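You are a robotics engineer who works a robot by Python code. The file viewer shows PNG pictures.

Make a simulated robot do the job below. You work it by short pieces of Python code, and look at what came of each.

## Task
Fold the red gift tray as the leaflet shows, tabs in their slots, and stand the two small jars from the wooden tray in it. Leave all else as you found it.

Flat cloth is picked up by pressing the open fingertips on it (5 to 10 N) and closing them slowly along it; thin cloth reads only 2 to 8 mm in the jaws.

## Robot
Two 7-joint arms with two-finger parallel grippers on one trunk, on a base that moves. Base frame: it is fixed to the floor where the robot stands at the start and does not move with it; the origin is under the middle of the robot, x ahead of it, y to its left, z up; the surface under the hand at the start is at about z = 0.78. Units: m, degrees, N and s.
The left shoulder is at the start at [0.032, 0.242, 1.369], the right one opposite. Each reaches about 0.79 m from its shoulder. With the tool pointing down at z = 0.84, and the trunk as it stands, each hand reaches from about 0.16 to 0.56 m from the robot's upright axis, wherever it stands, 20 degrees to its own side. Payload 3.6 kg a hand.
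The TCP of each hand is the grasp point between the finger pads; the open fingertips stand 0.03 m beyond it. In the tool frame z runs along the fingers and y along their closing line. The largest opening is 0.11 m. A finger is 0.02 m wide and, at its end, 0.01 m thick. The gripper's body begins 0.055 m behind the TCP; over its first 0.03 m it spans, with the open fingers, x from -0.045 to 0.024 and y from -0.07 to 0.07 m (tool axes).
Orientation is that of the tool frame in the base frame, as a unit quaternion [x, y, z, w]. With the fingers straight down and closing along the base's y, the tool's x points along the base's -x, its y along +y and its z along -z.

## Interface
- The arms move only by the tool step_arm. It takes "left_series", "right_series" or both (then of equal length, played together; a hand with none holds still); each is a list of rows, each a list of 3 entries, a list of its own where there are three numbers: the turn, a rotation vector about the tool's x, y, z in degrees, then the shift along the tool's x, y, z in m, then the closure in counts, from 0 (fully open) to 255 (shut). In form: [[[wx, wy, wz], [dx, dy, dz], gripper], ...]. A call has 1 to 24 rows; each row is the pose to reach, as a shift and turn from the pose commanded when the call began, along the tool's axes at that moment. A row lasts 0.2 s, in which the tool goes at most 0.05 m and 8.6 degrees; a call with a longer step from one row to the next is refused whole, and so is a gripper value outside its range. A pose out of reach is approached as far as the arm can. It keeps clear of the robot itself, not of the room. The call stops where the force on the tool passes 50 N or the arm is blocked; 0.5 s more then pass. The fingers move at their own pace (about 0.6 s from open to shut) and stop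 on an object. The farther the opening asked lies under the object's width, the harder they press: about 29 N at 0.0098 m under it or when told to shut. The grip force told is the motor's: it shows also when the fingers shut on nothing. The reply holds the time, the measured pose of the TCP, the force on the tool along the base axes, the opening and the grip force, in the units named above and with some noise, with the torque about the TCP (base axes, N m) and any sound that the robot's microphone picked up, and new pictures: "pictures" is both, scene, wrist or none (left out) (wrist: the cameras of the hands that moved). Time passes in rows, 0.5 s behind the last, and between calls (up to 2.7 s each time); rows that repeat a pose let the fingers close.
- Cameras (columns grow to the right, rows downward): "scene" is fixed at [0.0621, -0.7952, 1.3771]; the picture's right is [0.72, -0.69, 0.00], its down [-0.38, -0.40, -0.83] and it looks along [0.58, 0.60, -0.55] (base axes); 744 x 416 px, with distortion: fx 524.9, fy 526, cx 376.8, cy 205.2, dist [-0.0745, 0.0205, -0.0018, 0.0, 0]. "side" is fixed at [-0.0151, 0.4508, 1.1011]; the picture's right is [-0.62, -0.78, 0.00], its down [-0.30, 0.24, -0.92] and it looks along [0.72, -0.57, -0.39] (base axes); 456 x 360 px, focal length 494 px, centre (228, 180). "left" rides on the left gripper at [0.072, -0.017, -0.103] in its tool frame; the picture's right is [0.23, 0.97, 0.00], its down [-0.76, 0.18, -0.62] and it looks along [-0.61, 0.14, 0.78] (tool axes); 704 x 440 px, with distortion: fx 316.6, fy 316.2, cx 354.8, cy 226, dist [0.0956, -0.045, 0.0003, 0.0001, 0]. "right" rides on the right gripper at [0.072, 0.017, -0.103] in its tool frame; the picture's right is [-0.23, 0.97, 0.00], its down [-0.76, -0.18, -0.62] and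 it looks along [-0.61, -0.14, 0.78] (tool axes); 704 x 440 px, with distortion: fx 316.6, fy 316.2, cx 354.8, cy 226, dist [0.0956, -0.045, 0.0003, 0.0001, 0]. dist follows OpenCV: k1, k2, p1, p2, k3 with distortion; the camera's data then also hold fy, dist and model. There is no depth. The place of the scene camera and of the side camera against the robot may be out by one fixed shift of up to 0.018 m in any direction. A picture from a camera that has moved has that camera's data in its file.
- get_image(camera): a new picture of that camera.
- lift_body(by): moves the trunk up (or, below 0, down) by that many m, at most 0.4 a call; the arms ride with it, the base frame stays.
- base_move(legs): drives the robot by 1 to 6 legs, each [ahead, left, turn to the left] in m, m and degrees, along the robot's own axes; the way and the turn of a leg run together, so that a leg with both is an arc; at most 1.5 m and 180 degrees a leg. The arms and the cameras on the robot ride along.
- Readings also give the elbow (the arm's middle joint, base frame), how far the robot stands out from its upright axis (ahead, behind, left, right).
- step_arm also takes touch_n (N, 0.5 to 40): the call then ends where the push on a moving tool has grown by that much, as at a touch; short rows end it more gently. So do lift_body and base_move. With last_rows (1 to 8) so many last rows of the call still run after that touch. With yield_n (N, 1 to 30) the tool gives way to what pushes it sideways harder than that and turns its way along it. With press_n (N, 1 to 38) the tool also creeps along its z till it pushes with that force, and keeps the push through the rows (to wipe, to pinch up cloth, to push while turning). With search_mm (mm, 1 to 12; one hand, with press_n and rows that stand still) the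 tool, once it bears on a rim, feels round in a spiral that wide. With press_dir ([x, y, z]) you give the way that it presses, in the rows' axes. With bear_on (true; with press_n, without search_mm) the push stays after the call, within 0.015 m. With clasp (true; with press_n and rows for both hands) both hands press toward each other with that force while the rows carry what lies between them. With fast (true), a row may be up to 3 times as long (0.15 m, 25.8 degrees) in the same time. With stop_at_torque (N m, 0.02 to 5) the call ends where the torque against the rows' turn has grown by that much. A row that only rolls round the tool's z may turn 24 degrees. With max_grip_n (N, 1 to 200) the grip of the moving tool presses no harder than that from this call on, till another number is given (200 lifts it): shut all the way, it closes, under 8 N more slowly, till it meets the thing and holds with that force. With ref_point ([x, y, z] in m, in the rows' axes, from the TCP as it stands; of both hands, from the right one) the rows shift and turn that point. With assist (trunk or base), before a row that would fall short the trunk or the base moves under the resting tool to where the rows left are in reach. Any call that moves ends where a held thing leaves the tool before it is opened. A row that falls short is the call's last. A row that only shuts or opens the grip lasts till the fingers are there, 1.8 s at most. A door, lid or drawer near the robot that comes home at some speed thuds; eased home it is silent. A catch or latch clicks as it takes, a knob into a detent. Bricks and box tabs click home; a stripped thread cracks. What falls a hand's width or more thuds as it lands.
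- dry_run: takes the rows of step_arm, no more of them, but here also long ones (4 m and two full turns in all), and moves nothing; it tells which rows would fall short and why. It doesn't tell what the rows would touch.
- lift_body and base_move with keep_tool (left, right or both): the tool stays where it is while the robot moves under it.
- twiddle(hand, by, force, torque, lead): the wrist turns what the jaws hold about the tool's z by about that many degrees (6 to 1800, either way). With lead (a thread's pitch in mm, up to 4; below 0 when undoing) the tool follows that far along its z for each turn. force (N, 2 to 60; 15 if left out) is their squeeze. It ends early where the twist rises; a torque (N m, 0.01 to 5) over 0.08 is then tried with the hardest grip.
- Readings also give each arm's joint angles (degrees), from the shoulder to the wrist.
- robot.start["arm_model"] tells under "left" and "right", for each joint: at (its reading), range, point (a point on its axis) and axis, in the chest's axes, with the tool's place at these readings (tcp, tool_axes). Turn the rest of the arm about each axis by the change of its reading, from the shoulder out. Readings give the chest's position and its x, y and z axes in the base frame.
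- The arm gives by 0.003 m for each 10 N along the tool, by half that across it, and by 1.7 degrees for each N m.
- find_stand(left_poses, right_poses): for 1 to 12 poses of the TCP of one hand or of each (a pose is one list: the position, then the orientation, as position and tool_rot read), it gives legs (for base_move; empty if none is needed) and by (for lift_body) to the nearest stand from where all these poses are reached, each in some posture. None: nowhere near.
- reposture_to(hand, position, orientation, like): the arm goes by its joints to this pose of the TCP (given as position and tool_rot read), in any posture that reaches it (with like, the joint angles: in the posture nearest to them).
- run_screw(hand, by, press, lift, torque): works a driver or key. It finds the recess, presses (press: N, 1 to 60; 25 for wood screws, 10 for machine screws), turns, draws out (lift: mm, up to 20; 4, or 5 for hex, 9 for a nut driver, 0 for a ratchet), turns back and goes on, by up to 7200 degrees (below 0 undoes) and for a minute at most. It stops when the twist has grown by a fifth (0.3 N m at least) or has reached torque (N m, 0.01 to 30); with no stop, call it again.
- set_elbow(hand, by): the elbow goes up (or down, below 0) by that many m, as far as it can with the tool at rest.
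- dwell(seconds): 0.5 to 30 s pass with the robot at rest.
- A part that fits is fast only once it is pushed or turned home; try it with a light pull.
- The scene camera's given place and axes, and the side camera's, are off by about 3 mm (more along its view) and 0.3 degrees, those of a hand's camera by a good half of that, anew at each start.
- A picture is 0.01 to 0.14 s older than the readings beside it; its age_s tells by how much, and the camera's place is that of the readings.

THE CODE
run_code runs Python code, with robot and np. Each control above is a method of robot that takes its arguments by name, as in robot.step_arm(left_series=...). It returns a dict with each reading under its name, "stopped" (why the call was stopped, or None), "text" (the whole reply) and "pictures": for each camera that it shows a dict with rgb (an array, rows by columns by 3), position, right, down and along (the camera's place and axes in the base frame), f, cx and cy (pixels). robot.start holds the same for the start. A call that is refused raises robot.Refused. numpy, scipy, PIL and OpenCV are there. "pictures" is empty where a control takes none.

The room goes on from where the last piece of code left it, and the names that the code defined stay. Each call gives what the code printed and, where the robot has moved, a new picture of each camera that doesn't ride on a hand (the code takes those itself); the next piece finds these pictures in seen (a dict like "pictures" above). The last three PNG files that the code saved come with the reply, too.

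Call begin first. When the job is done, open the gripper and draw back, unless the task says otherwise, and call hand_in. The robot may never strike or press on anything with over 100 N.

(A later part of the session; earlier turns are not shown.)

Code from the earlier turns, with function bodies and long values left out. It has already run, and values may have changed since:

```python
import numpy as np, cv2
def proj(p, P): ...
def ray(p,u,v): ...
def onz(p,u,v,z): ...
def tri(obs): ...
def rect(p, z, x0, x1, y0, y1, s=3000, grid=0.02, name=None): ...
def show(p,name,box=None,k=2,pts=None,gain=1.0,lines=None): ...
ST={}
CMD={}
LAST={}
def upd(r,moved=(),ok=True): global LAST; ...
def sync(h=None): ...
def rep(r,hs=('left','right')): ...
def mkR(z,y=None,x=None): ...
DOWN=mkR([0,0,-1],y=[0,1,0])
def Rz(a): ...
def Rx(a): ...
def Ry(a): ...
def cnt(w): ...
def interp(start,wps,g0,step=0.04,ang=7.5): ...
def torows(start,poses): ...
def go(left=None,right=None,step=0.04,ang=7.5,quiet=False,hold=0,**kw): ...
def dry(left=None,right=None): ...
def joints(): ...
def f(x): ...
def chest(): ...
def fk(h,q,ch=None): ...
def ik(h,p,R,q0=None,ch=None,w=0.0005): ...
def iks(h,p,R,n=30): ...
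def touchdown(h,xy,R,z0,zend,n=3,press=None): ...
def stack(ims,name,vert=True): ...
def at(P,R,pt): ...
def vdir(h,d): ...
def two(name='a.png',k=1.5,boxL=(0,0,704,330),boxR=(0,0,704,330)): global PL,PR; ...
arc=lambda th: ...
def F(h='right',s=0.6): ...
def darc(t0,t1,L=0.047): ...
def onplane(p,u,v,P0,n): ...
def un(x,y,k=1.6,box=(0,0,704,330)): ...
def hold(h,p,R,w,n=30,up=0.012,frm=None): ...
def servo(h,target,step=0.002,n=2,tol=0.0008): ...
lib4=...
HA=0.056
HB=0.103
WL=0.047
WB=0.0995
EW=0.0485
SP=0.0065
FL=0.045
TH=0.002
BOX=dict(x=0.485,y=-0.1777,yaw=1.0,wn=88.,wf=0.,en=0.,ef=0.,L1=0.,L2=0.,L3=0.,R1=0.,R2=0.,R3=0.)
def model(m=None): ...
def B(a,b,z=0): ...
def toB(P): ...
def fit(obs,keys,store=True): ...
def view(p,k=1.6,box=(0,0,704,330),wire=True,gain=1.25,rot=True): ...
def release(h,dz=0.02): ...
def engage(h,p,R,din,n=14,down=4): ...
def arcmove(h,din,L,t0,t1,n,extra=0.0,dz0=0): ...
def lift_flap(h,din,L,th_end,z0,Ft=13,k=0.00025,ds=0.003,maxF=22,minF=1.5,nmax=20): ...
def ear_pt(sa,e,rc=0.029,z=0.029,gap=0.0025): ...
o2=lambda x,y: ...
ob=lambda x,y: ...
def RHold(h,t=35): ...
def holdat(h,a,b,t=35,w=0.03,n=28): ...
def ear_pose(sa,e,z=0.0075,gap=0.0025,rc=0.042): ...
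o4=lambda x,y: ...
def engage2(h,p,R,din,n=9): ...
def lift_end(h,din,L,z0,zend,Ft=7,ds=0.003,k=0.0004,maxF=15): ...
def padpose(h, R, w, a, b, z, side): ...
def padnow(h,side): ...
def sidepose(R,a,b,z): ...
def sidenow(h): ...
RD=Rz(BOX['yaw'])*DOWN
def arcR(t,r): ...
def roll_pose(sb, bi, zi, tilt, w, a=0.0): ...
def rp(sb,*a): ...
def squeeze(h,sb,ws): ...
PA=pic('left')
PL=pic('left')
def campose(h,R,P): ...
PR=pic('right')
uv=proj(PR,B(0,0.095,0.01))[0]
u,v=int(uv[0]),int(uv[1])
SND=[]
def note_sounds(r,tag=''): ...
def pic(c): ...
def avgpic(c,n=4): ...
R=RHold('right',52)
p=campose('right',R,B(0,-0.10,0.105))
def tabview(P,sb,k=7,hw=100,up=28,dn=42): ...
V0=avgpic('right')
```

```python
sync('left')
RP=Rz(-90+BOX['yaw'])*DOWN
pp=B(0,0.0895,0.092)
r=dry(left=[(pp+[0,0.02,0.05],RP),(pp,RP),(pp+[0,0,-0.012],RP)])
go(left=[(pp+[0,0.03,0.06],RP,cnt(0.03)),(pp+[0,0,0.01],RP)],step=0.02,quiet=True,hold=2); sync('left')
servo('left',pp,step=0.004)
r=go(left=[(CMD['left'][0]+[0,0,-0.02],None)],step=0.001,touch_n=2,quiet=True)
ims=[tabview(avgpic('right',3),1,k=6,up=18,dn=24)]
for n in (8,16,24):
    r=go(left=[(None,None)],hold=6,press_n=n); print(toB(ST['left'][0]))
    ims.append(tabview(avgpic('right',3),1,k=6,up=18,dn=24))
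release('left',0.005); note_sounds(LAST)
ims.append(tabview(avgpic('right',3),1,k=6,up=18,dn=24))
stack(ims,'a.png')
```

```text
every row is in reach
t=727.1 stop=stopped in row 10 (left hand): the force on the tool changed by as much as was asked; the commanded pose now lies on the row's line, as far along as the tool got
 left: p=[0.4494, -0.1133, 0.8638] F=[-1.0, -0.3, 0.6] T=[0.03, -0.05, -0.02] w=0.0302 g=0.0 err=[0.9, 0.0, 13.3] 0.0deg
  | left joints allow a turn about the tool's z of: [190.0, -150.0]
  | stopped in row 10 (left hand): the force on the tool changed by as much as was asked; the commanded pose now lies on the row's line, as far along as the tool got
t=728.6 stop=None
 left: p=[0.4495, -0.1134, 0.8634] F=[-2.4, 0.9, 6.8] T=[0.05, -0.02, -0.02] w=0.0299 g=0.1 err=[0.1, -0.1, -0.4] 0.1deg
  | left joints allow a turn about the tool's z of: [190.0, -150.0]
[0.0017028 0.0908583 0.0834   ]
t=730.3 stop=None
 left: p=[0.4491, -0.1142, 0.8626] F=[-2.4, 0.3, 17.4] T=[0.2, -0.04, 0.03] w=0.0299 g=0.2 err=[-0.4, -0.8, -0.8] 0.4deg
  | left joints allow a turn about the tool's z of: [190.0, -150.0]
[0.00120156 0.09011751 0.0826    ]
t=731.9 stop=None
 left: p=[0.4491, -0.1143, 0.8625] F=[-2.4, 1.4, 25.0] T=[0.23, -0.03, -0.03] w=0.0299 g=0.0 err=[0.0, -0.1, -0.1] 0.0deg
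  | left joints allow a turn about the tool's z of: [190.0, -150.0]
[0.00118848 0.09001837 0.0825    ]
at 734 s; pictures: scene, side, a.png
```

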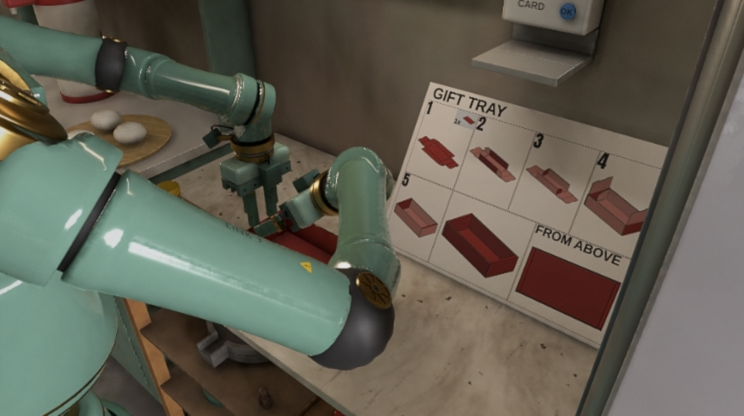

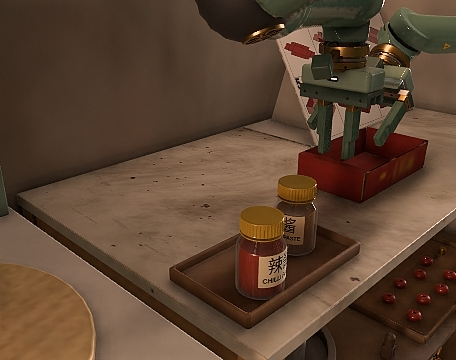

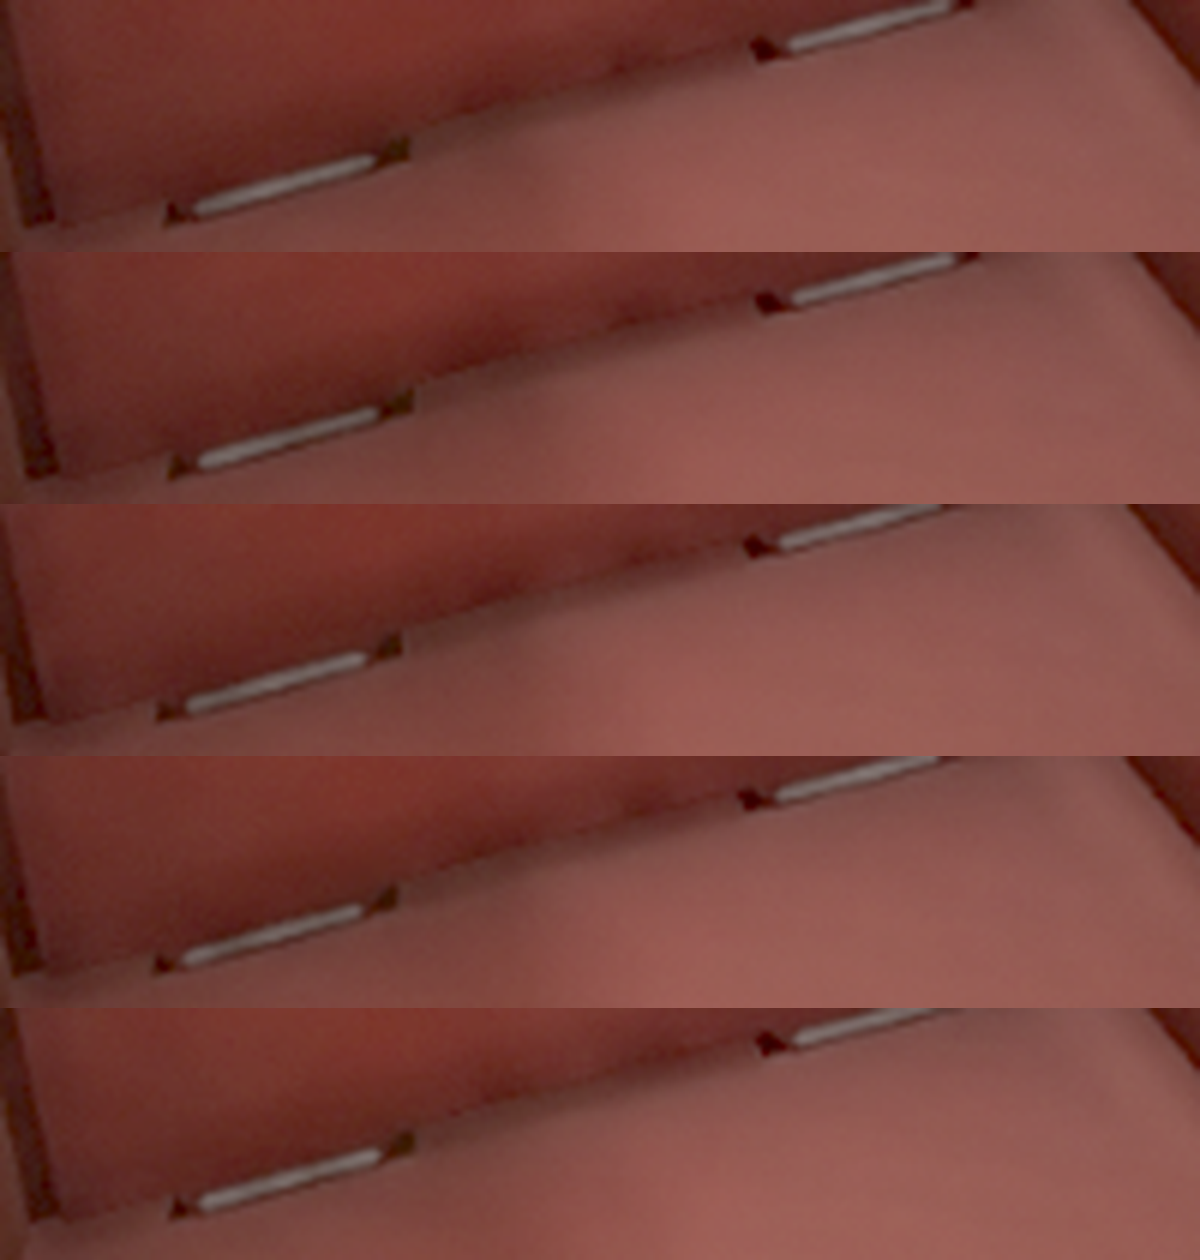

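```python
import inspect
pl,Rl=CMD['left']; pr,Rr=CMD['right']
go(left=[(pl+np.array([0,0,0.06]),None,None)], right=[(pr+np.array([0,0,0.03]),None,None),(pr+np.array([0,-0.04,0.06]),None,None)])
print(cnt(0.03),cnt(0.11),cnt(0))
p=pic('scene'); show(p,'s.png',box=(300,100,600,330),k=3)
p2=pic('side'); show(p2,'d.png',k=2)
p3=pic('right'); 
try:
    im=view(p3); print(type(im))
except Exception as e: print(e)
```

```text
t=735.3 stop=None
 left: p=[0.4489, -0.1143, 0.9283] F=[-0.2, 0.0, 0.3] T=[-0.02, 0.03, 0.0] w=0.0304 g=0.1 err=[0.2, 0.5, -0.3] 0.0deg
 right: p=[0.4725, -0.2171, 0.9347] F=[-0.5, -0.5, 0.4] T=[0.0, 0.02, -0.02] w=0.1102 g=0.0 err=[-0.7, -0.9, -3.6] 0.2deg
  | left joints allow a turn about the tool's z of: [220.0, -150.0]
  | right joints allow a turn about the tool's z of: [250.0, -140.0]
185 0 255
<class 'PIL.Image.Image'>
at 735 s; pictures: scene, side, s.png, d.png
```

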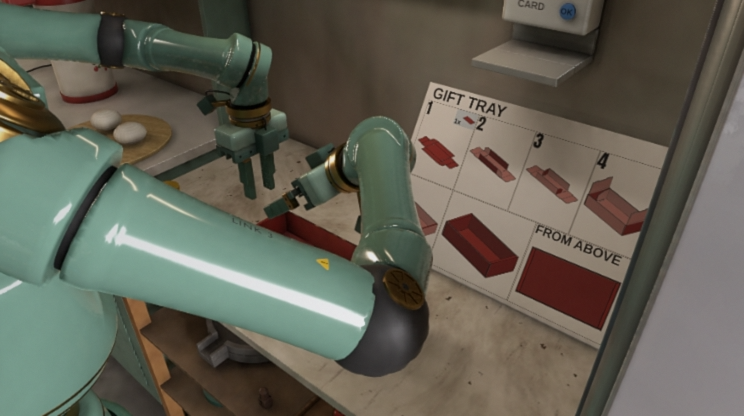

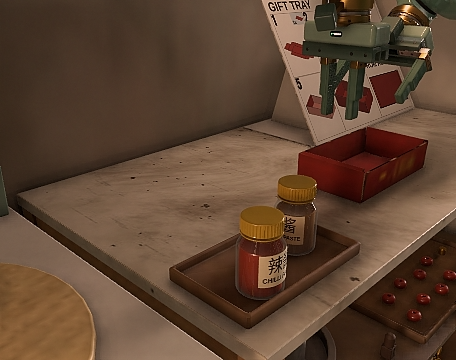

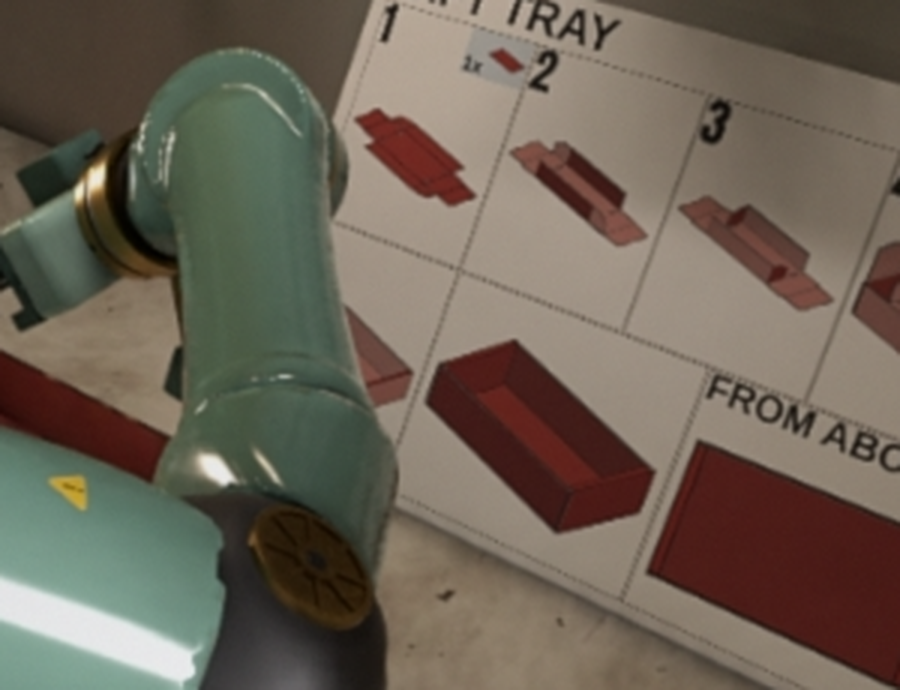

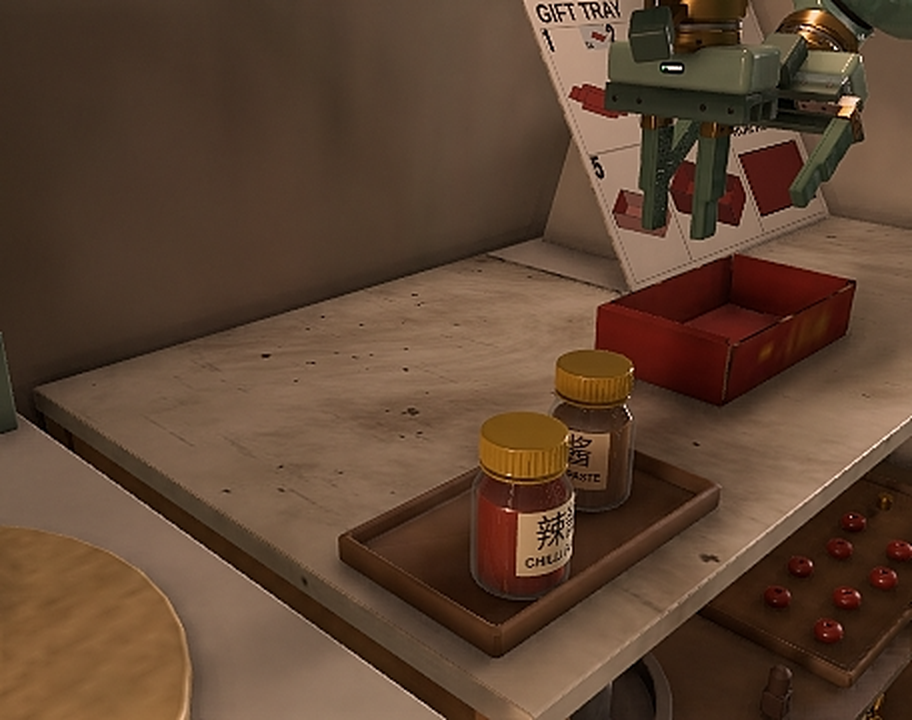

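```python
from PIL import Image
p3=avgpic('right'); Image.fromarray(np.clip(p3['rgb']*1.3,0,255).astype(np.uint8)).rotate(180).resize((1408,880),Image.BICUBIC).save('r.png')
p4=avgpic('left'); Image.fromarray(np.clip(p4['rgb']*1.3,0,255).astype(np.uint8)).rotate(180).resize((1408,880),Image.BICUBIC).save('l.png')
import dis
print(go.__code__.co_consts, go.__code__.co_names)
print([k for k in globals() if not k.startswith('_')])
```

```text
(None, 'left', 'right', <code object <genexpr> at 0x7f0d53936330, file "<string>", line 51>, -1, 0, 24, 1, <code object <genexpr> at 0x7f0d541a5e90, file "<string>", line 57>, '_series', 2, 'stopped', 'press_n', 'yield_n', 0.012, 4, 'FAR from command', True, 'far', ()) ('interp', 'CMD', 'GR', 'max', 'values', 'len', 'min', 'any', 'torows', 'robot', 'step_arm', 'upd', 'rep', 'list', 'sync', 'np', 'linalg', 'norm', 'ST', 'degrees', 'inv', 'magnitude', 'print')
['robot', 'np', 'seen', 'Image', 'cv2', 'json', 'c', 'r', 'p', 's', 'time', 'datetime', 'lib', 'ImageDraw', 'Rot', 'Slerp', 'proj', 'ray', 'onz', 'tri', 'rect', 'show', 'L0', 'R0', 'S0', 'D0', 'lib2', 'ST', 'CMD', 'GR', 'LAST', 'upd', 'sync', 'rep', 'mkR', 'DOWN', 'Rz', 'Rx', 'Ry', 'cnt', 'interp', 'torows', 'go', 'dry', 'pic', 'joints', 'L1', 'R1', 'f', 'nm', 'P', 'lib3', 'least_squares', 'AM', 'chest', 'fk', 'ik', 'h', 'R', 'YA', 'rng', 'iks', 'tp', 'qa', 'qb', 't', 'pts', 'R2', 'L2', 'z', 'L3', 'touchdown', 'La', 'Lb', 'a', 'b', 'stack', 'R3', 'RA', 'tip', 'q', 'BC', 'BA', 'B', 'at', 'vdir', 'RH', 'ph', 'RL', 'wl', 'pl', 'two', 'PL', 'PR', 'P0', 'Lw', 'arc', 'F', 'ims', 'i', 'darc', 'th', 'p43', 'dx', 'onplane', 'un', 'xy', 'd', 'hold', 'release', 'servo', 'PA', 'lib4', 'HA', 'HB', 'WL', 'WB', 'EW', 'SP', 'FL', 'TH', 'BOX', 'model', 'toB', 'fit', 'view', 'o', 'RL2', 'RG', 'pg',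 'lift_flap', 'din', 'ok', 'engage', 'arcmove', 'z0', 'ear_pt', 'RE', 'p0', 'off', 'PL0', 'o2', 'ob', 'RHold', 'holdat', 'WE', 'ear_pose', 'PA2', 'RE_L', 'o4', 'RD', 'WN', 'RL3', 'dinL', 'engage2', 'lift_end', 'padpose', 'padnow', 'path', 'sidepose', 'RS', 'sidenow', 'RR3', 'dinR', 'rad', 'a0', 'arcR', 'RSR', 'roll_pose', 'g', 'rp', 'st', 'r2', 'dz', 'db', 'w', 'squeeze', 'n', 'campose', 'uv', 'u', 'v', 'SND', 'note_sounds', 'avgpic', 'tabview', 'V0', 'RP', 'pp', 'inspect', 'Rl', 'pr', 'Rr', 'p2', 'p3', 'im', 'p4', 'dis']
at 735 s; pictures: r.png, l.png
```

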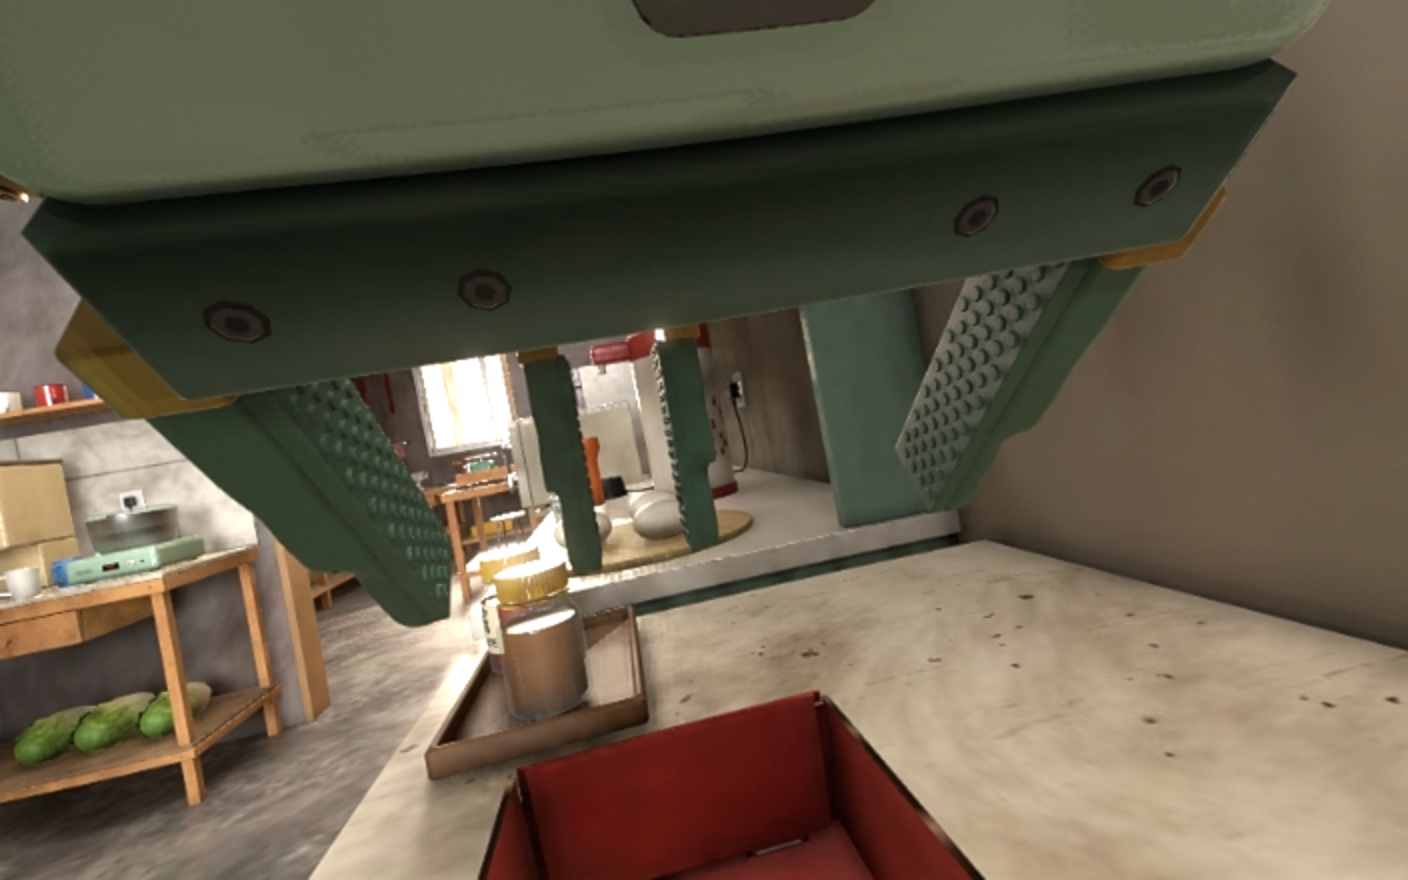

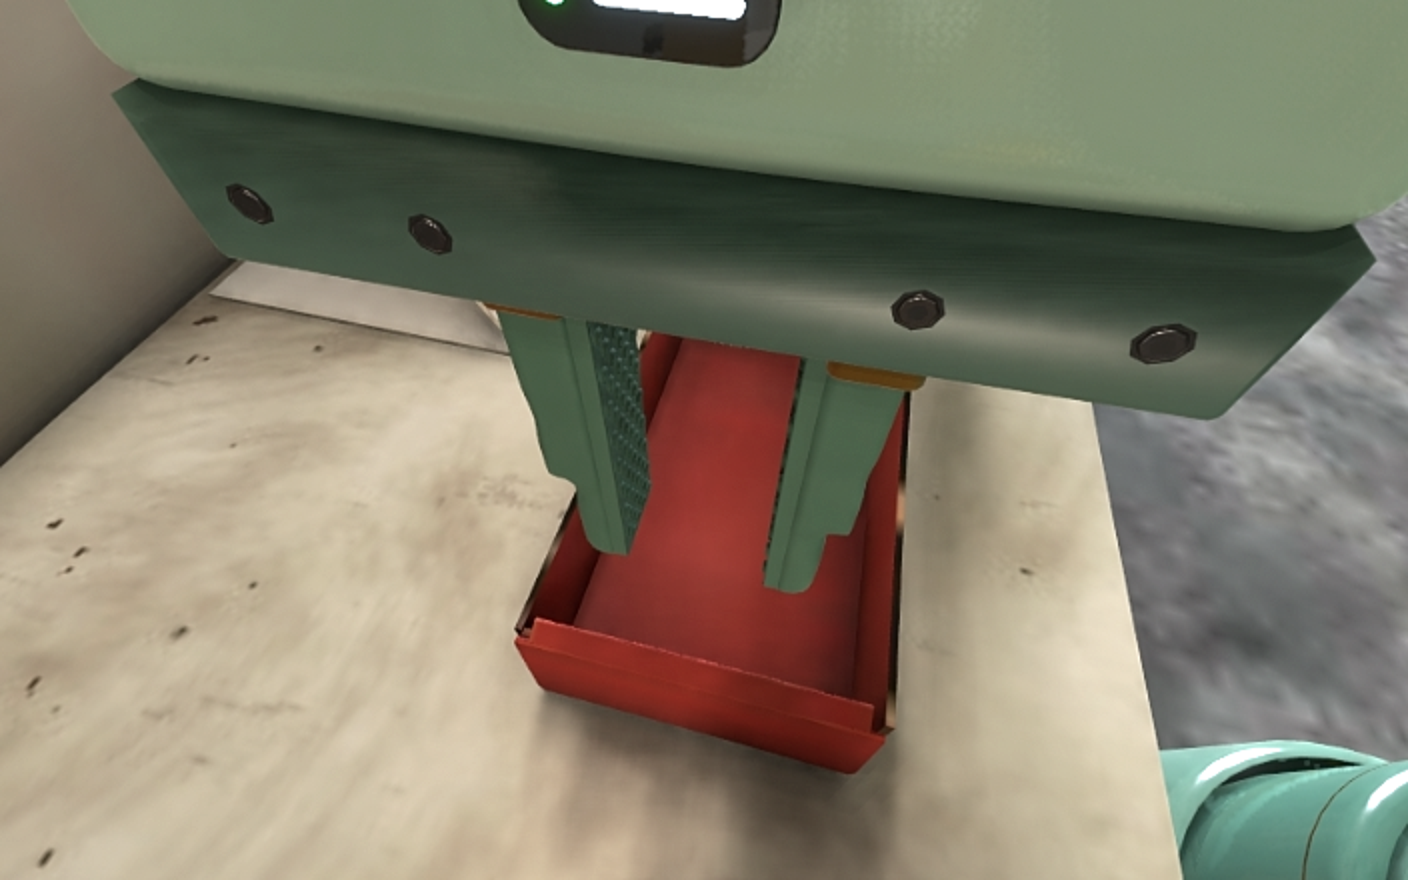

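```python
print(SND); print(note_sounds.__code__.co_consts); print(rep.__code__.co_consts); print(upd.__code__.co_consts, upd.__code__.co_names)
print(dict(HA=HA,HB=HB,WL=WL,WB=WB,EW=EW,SP=SP,FL=FL,TH=TH))
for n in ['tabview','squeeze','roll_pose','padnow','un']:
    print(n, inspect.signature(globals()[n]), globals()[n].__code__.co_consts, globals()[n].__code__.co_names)
r=robot.dwell(seconds=0.5); print(r['text']); upd(r)
```

```text
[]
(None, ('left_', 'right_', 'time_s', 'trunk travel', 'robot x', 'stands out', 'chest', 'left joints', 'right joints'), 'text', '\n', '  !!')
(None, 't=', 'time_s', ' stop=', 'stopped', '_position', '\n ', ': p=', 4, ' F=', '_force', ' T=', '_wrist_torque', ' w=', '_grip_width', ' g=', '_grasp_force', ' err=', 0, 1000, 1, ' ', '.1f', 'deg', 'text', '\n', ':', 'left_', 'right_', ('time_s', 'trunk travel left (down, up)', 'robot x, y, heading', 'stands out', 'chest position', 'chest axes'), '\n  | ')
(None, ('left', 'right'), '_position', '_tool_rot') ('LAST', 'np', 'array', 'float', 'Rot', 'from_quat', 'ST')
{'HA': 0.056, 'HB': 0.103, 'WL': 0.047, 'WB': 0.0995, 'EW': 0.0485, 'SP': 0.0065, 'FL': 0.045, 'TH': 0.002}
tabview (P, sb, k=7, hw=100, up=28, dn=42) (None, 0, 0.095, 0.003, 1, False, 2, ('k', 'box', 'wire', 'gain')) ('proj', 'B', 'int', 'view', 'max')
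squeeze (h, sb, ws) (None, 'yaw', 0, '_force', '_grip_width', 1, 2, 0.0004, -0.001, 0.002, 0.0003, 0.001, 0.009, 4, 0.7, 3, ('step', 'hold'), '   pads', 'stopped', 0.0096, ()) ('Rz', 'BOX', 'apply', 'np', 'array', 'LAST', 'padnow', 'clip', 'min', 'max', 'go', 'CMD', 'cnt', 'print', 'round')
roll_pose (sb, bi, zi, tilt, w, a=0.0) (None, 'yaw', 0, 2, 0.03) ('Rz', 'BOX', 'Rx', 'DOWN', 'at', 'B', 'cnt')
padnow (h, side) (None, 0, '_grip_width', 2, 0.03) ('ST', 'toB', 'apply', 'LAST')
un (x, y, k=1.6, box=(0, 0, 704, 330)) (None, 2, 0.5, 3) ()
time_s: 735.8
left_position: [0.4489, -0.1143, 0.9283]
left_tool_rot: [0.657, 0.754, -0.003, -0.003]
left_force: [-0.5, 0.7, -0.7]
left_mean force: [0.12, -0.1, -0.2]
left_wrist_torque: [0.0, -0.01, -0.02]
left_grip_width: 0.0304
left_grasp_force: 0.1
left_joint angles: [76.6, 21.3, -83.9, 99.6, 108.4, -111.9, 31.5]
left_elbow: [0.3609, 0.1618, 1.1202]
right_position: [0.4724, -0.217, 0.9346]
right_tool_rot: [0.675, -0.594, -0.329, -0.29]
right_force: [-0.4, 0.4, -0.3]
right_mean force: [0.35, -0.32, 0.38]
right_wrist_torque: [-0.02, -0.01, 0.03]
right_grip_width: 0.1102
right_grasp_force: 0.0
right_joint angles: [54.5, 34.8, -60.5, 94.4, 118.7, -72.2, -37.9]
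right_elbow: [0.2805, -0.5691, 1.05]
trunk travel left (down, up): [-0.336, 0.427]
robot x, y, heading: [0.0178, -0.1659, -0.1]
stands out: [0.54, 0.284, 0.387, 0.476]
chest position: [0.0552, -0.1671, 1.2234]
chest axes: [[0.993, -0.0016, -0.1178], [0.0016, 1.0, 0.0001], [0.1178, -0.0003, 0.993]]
at 736 s; pictures: scene, side
```

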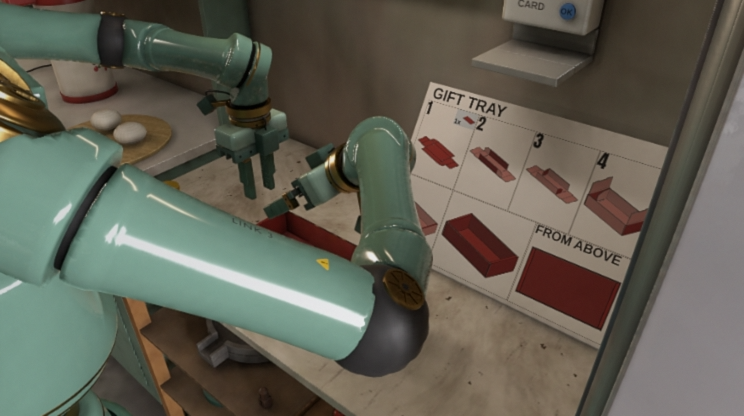

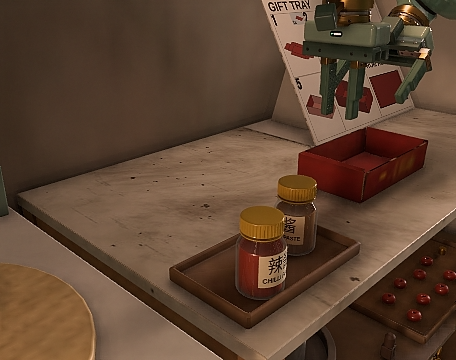

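```python
_upd0=upd
def upd(r,moved=(),ok=True):
    _upd0(r)
    for ln in r['text'].split('\n'):
        key=ln.split(':')[0]
        std=('position','tool_rot','force','mean force','wrist_torque','grip_width','grasp_force','joint angles','elbow')
        if key in [h+'_'+s for h in ('left','right') for s in std] or key in('time_s','trunk travel left (down, up)','robot x, y, heading','stands out','chest position','chest axes') or 'joints allow' in key or not ln.strip(): continue
        SND.append((r.get('time_s'),ln)); print('  !!',r.get('time_s'),ln)
for t in (25,35):
    R=RHold('left',t); print(t,np.round((Rz(-BOX['yaw'])*R).as_matrix(),2))
print(np.round((Rz(-BOX['yaw'])*RHold('right',25)).as_matrix(),2))
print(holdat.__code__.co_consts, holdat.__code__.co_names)
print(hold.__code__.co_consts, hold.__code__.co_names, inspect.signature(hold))
print(roll_pose(-1,0.085,0.025,0,0.03))
print(lib4)
```

```text
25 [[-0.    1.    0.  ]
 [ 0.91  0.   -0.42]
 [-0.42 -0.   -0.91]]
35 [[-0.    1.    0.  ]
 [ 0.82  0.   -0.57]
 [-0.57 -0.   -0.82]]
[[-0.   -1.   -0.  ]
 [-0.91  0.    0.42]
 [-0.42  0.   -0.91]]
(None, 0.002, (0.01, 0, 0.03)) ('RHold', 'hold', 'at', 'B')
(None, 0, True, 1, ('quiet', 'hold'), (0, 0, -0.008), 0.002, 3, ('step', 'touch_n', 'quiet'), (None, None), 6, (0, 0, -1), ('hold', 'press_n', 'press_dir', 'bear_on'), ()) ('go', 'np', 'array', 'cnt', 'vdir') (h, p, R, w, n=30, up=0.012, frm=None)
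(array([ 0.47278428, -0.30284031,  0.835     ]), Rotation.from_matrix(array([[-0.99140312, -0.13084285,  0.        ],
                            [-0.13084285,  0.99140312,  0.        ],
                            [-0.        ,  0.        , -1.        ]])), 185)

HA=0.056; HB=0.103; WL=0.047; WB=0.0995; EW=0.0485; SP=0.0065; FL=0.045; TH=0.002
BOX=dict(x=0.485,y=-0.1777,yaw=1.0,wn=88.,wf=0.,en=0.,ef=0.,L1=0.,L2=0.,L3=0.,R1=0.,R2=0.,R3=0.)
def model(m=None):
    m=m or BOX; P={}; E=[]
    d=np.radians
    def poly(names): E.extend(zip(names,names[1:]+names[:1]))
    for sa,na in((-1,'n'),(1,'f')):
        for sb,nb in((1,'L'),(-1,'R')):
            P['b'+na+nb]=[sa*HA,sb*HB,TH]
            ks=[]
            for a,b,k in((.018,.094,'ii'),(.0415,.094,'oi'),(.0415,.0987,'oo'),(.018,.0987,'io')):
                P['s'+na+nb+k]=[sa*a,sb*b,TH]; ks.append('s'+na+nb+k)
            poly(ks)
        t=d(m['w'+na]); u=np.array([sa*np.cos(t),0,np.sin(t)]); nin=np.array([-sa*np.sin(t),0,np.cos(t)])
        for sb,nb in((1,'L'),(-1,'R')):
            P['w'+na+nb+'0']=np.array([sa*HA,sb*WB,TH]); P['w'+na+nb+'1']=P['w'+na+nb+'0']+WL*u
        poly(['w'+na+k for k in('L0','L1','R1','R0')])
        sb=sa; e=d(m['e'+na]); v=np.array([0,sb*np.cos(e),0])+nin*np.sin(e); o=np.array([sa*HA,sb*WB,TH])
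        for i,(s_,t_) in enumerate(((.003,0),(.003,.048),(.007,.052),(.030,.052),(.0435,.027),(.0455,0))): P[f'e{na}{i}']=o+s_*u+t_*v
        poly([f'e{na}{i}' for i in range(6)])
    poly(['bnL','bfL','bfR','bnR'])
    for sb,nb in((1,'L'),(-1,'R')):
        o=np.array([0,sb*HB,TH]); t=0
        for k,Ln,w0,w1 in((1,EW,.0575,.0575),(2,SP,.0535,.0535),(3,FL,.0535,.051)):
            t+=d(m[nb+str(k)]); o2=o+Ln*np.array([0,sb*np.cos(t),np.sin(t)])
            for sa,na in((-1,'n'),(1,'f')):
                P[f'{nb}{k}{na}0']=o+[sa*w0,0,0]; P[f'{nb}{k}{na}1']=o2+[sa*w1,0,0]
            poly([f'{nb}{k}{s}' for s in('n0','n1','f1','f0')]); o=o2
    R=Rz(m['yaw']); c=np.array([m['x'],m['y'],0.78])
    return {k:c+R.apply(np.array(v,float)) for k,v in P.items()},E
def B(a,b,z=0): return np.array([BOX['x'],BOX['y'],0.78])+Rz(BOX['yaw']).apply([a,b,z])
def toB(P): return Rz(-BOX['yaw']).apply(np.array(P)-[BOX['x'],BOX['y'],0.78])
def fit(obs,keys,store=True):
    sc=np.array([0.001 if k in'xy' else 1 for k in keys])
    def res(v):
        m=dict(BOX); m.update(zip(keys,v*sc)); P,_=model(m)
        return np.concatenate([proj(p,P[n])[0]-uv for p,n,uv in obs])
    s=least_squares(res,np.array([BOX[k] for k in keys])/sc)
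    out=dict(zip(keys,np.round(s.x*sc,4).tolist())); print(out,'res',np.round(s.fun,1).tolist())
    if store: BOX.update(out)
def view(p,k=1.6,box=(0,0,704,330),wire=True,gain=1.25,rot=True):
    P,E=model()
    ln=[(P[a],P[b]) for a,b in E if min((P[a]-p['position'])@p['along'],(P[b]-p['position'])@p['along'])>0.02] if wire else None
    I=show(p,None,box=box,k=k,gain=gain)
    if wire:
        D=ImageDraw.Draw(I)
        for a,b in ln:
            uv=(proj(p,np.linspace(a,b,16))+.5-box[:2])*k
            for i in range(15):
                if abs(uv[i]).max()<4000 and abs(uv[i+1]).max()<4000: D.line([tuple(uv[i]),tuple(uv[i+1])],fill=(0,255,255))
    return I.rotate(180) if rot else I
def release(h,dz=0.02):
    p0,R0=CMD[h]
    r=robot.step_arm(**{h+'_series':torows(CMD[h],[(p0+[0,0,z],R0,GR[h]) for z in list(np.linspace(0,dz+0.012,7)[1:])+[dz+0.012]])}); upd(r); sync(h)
at 736 s; pictures: none, as the robot has not moved
```

```python
RD=Rz(BOX['yaw'])*DOWN
pr=B(-0.01,-0.21,0.17)
print(ik('right',pr,RD))
dry(right=[(B(0,-0.12,0.18),None),(pr,RD)])
Rv=RHold('left',52)
dry(left=[(B(0.0,0.02,0.15),RHold('left',30)),(B(0.017,-0.026,0.098),Rv)])
```

```text
(array([  83.,   50.,  -87.,  105.,  112., -103.,   79.]), 0.0, 0.0, array([ 0.289, -0.631,  1.17 ]))
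every row is in reach
every row is in reach
at 736 s; pictures: scene, side
```

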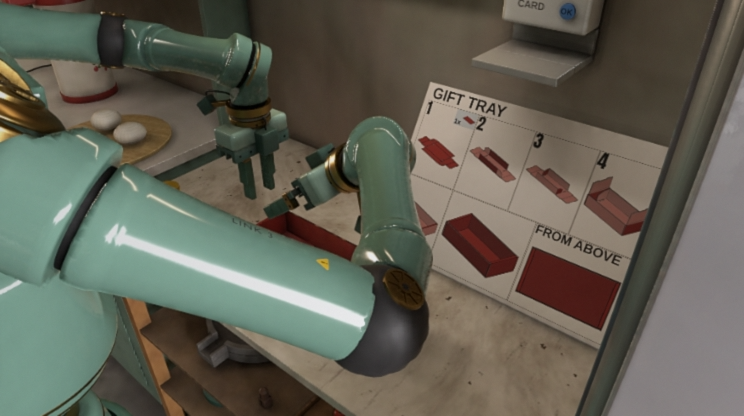

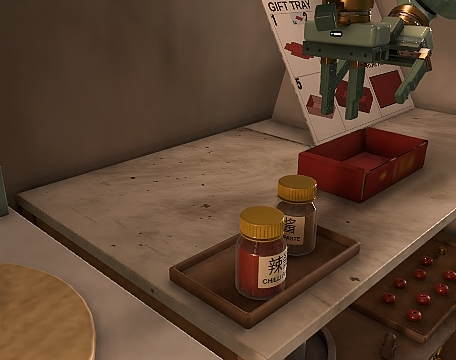

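```python
go(right=[(B(0,-0.06,0.19),None),(B(-0.01,-0.17,0.18),RD,cnt(0.03))])
go(left=[(B(0.0,0.02,0.15),RHold('left',30),0),(B(0.017,-0.02,0.12),RHold('left',45))])
joints()
V1=avgpic('left',6)
view(V1,k=2,wire=False).save('l.png')
```

```text
t=739.6 stop=None
 right: p=[0.4699, -0.3748, 0.9594] F=[-0.3, 0.1, 0.2] T=[0.02, 0.0, 0.01] w=0.0304 g=0.0 err=[-2.1, -1.3, -0.6] 0.2deg
  | right joints allow a turn about the tool's z of: [90.0, -280.0]
t=741.5 stop=None
 left: p=[0.4787, -0.2203, 0.9015] F=[0.3, 0.0, -0.3] T=[-0.02, 0.0, -0.05] w=0.1097 g=0.0 err=[-0.5, 1.0, 1.5] 0.3deg
  | left joints allow a turn about the tool's z of: [160.0, -180.0]
L [50.6, 18.5, -61.5, 92.3, 84.8, -68.4, -8.9] [0.2944, 0.1458, 1.0119] 
R [84.0, 45.7, -86.7, 107.3, 113.0, -105.3, 87.4] [0.3077, -0.6127, 1.1705] 
base [0.0178, -0.1659, -0.1] chest [0.055, -0.1671, 1.2237] [0.538, 0.284, 0.389, 0.509]
at 741 s; pictures: scene, side, l.png
```

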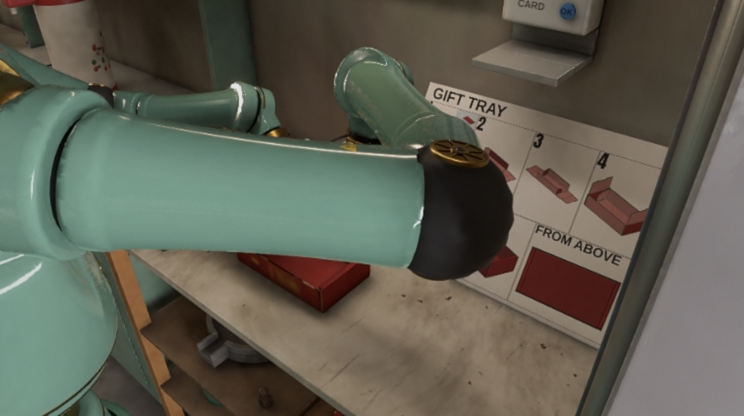

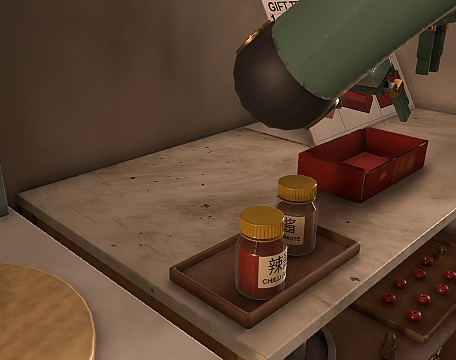

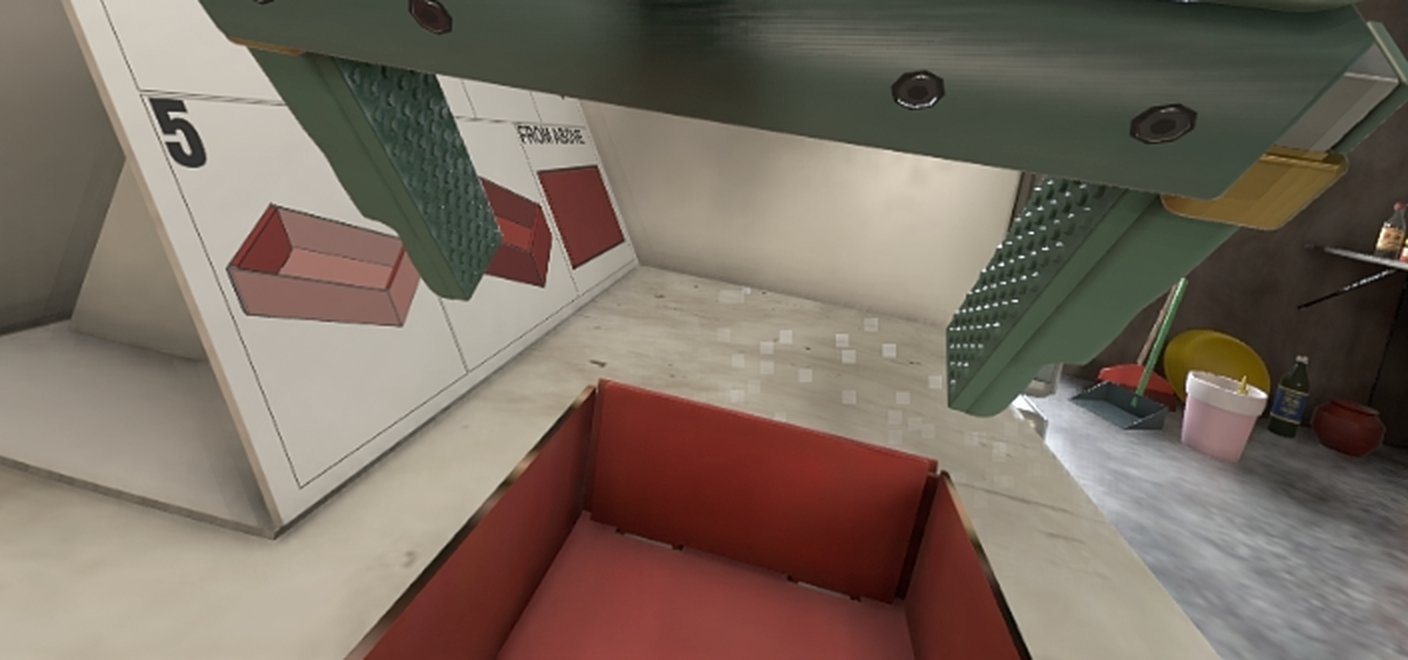

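```python
go(left=[(B(0.017,-0.045,0.095),RHold('left',45))],hold=2)
V2=avgpic('left',8)
print(toB(V2['position']), toB(V0['position']))
stack([tabview(V2,-1),tabview(V0,1)],'t.png')
view(V2,k=2,wire=False).save('l.png')
```

```text
t=742.6 stop=None
 left: p=[0.4826, -0.2451, 0.8769] F=[0.3, 0.1, -0.9] T=[-0.02, 0.0, 0.0] w=0.1097 g=0.0 err=[0.2, 1.0, 1.9] 0.5deg
  | left joints allow a turn about the tool's z of: [160.0, -190.0]
[0.00121919 0.08184408 0.118     ] [-0.00114819 -0.10041301  0.1044    ]
at 743 s; pictures: scene, side, t.png, l.png
```

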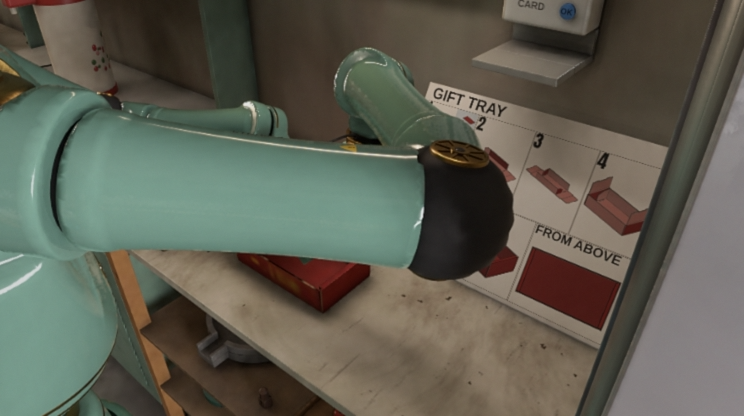

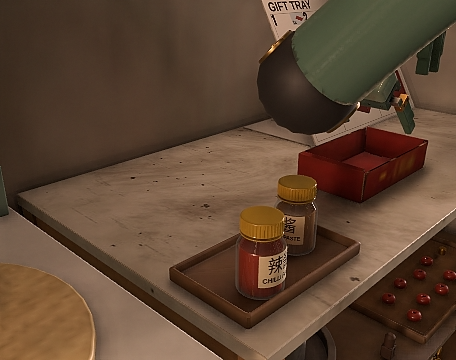

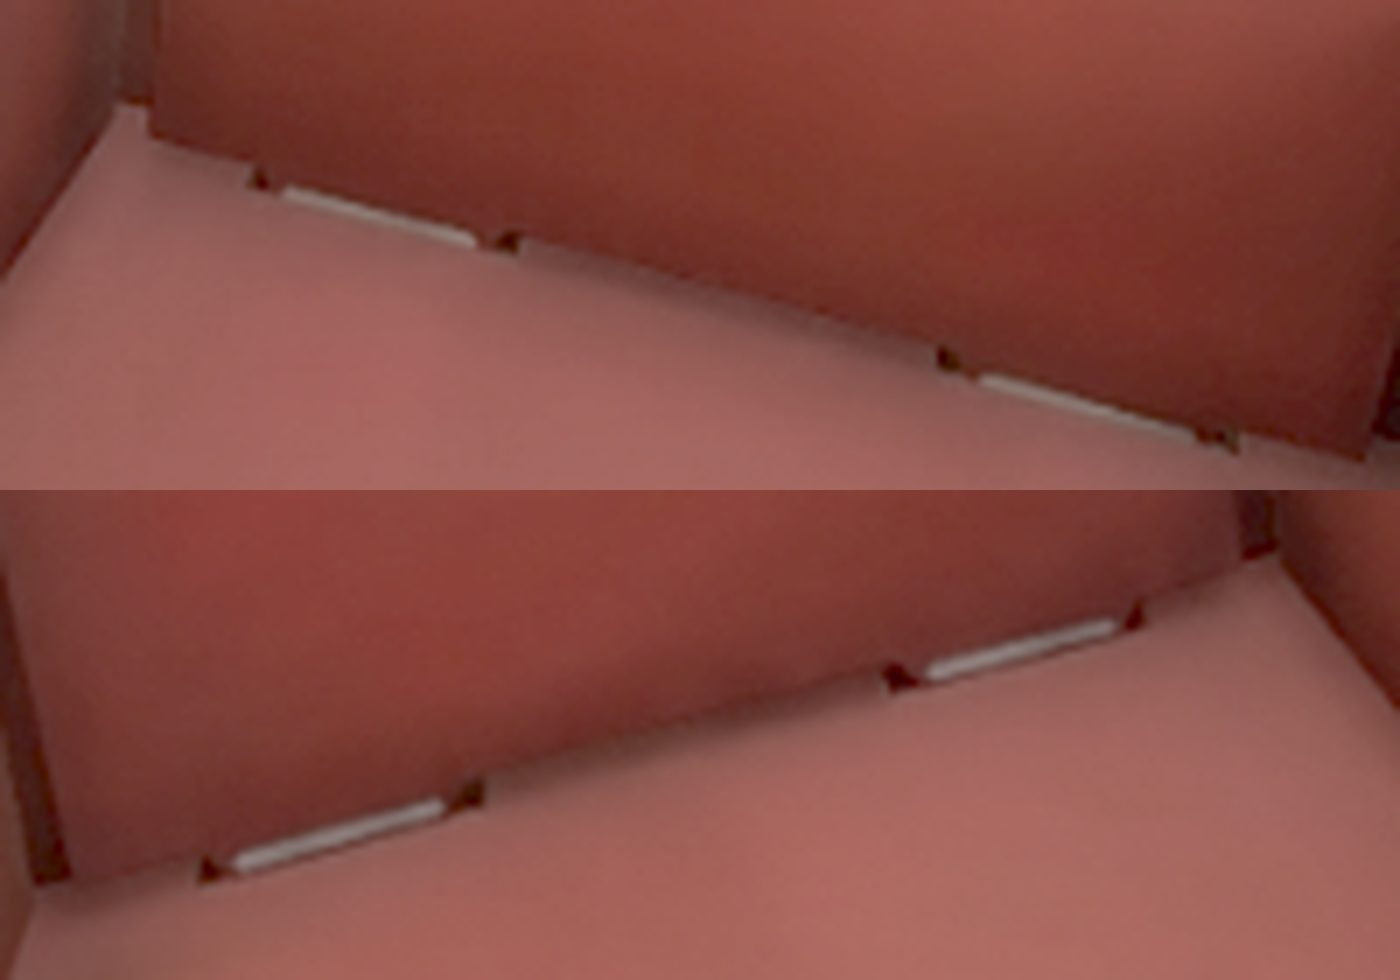

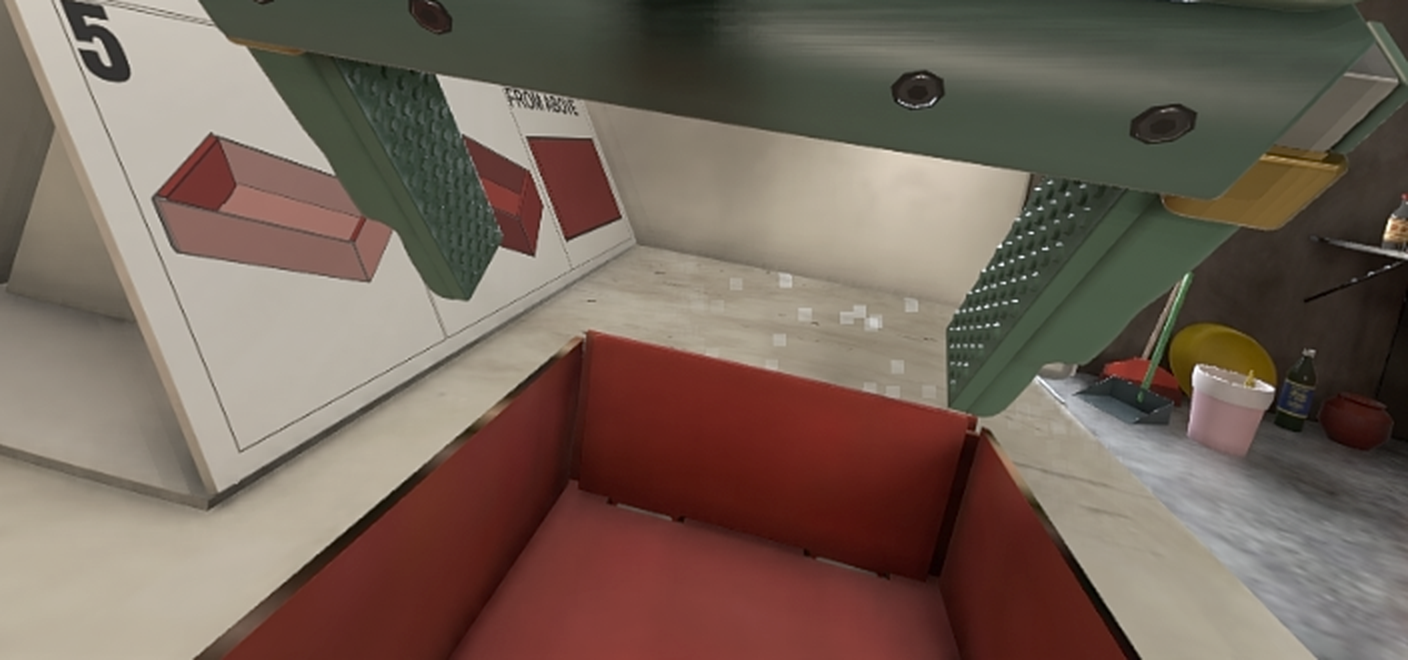

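```python
for n in ['L0','R0','L1','R1','L2','R2','L3','R3','La','Lb','p43','RP','pp','ph','pg']:
    v=globals().get(n)
    if isinstance(v,dict) and 'rgb' in v: print(n,np.round(v['position'],3),v['rgb'].shape)
    else: print(n,type(v))
ims=[]
for n in ['L1','R1','L2','R2','L3','R3']:
    v=globals()[n]
    if isinstance(v,dict) and 'rgb' in v: ims.append(Image.fromarray(v['rgb'].astype(np.uint8)).rotate(180))
W=Image.new('RGB',(1408,440*3))
for i,I in enumerate(ims): W.paste(I,((i%2)*704,(i//2)*440))
W.save('old.png')
```

```text
L0 [0.314 0.124 1.03 ] (440, 704, 3)
R0 [ 0.393 -0.236  1.125] (440, 704, 3)
L1 [0.374 0.085 1.133] (440, 704, 3)
R1 [ 0.323 -0.34   1.053] (440, 704, 3)
L2 [ 0.379 -0.004  1.084] (440, 704, 3)
R2 [ 0.348 -0.262  0.915] (440, 704, 3)
L3 [ 0.324 -0.145  1.086] (440, 704, 3)
R3 [ 0.353 -0.4    1.034] (440, 704, 3)
La [ 0.474 -0.071  0.917] (440, 704, 3)
Lb [ 0.451 -0.076  0.916] (440, 704, 3)
p43 <class 'numpy.ndarray'>
RP <class 'scipy.spatial.transform._rotation.Rotation'>
pp <class 'numpy.ndarray'>
ph <class 'numpy.ndarray'>
pg <class 'numpy.ndarray'>
at 743 s; pictures: old.png
```

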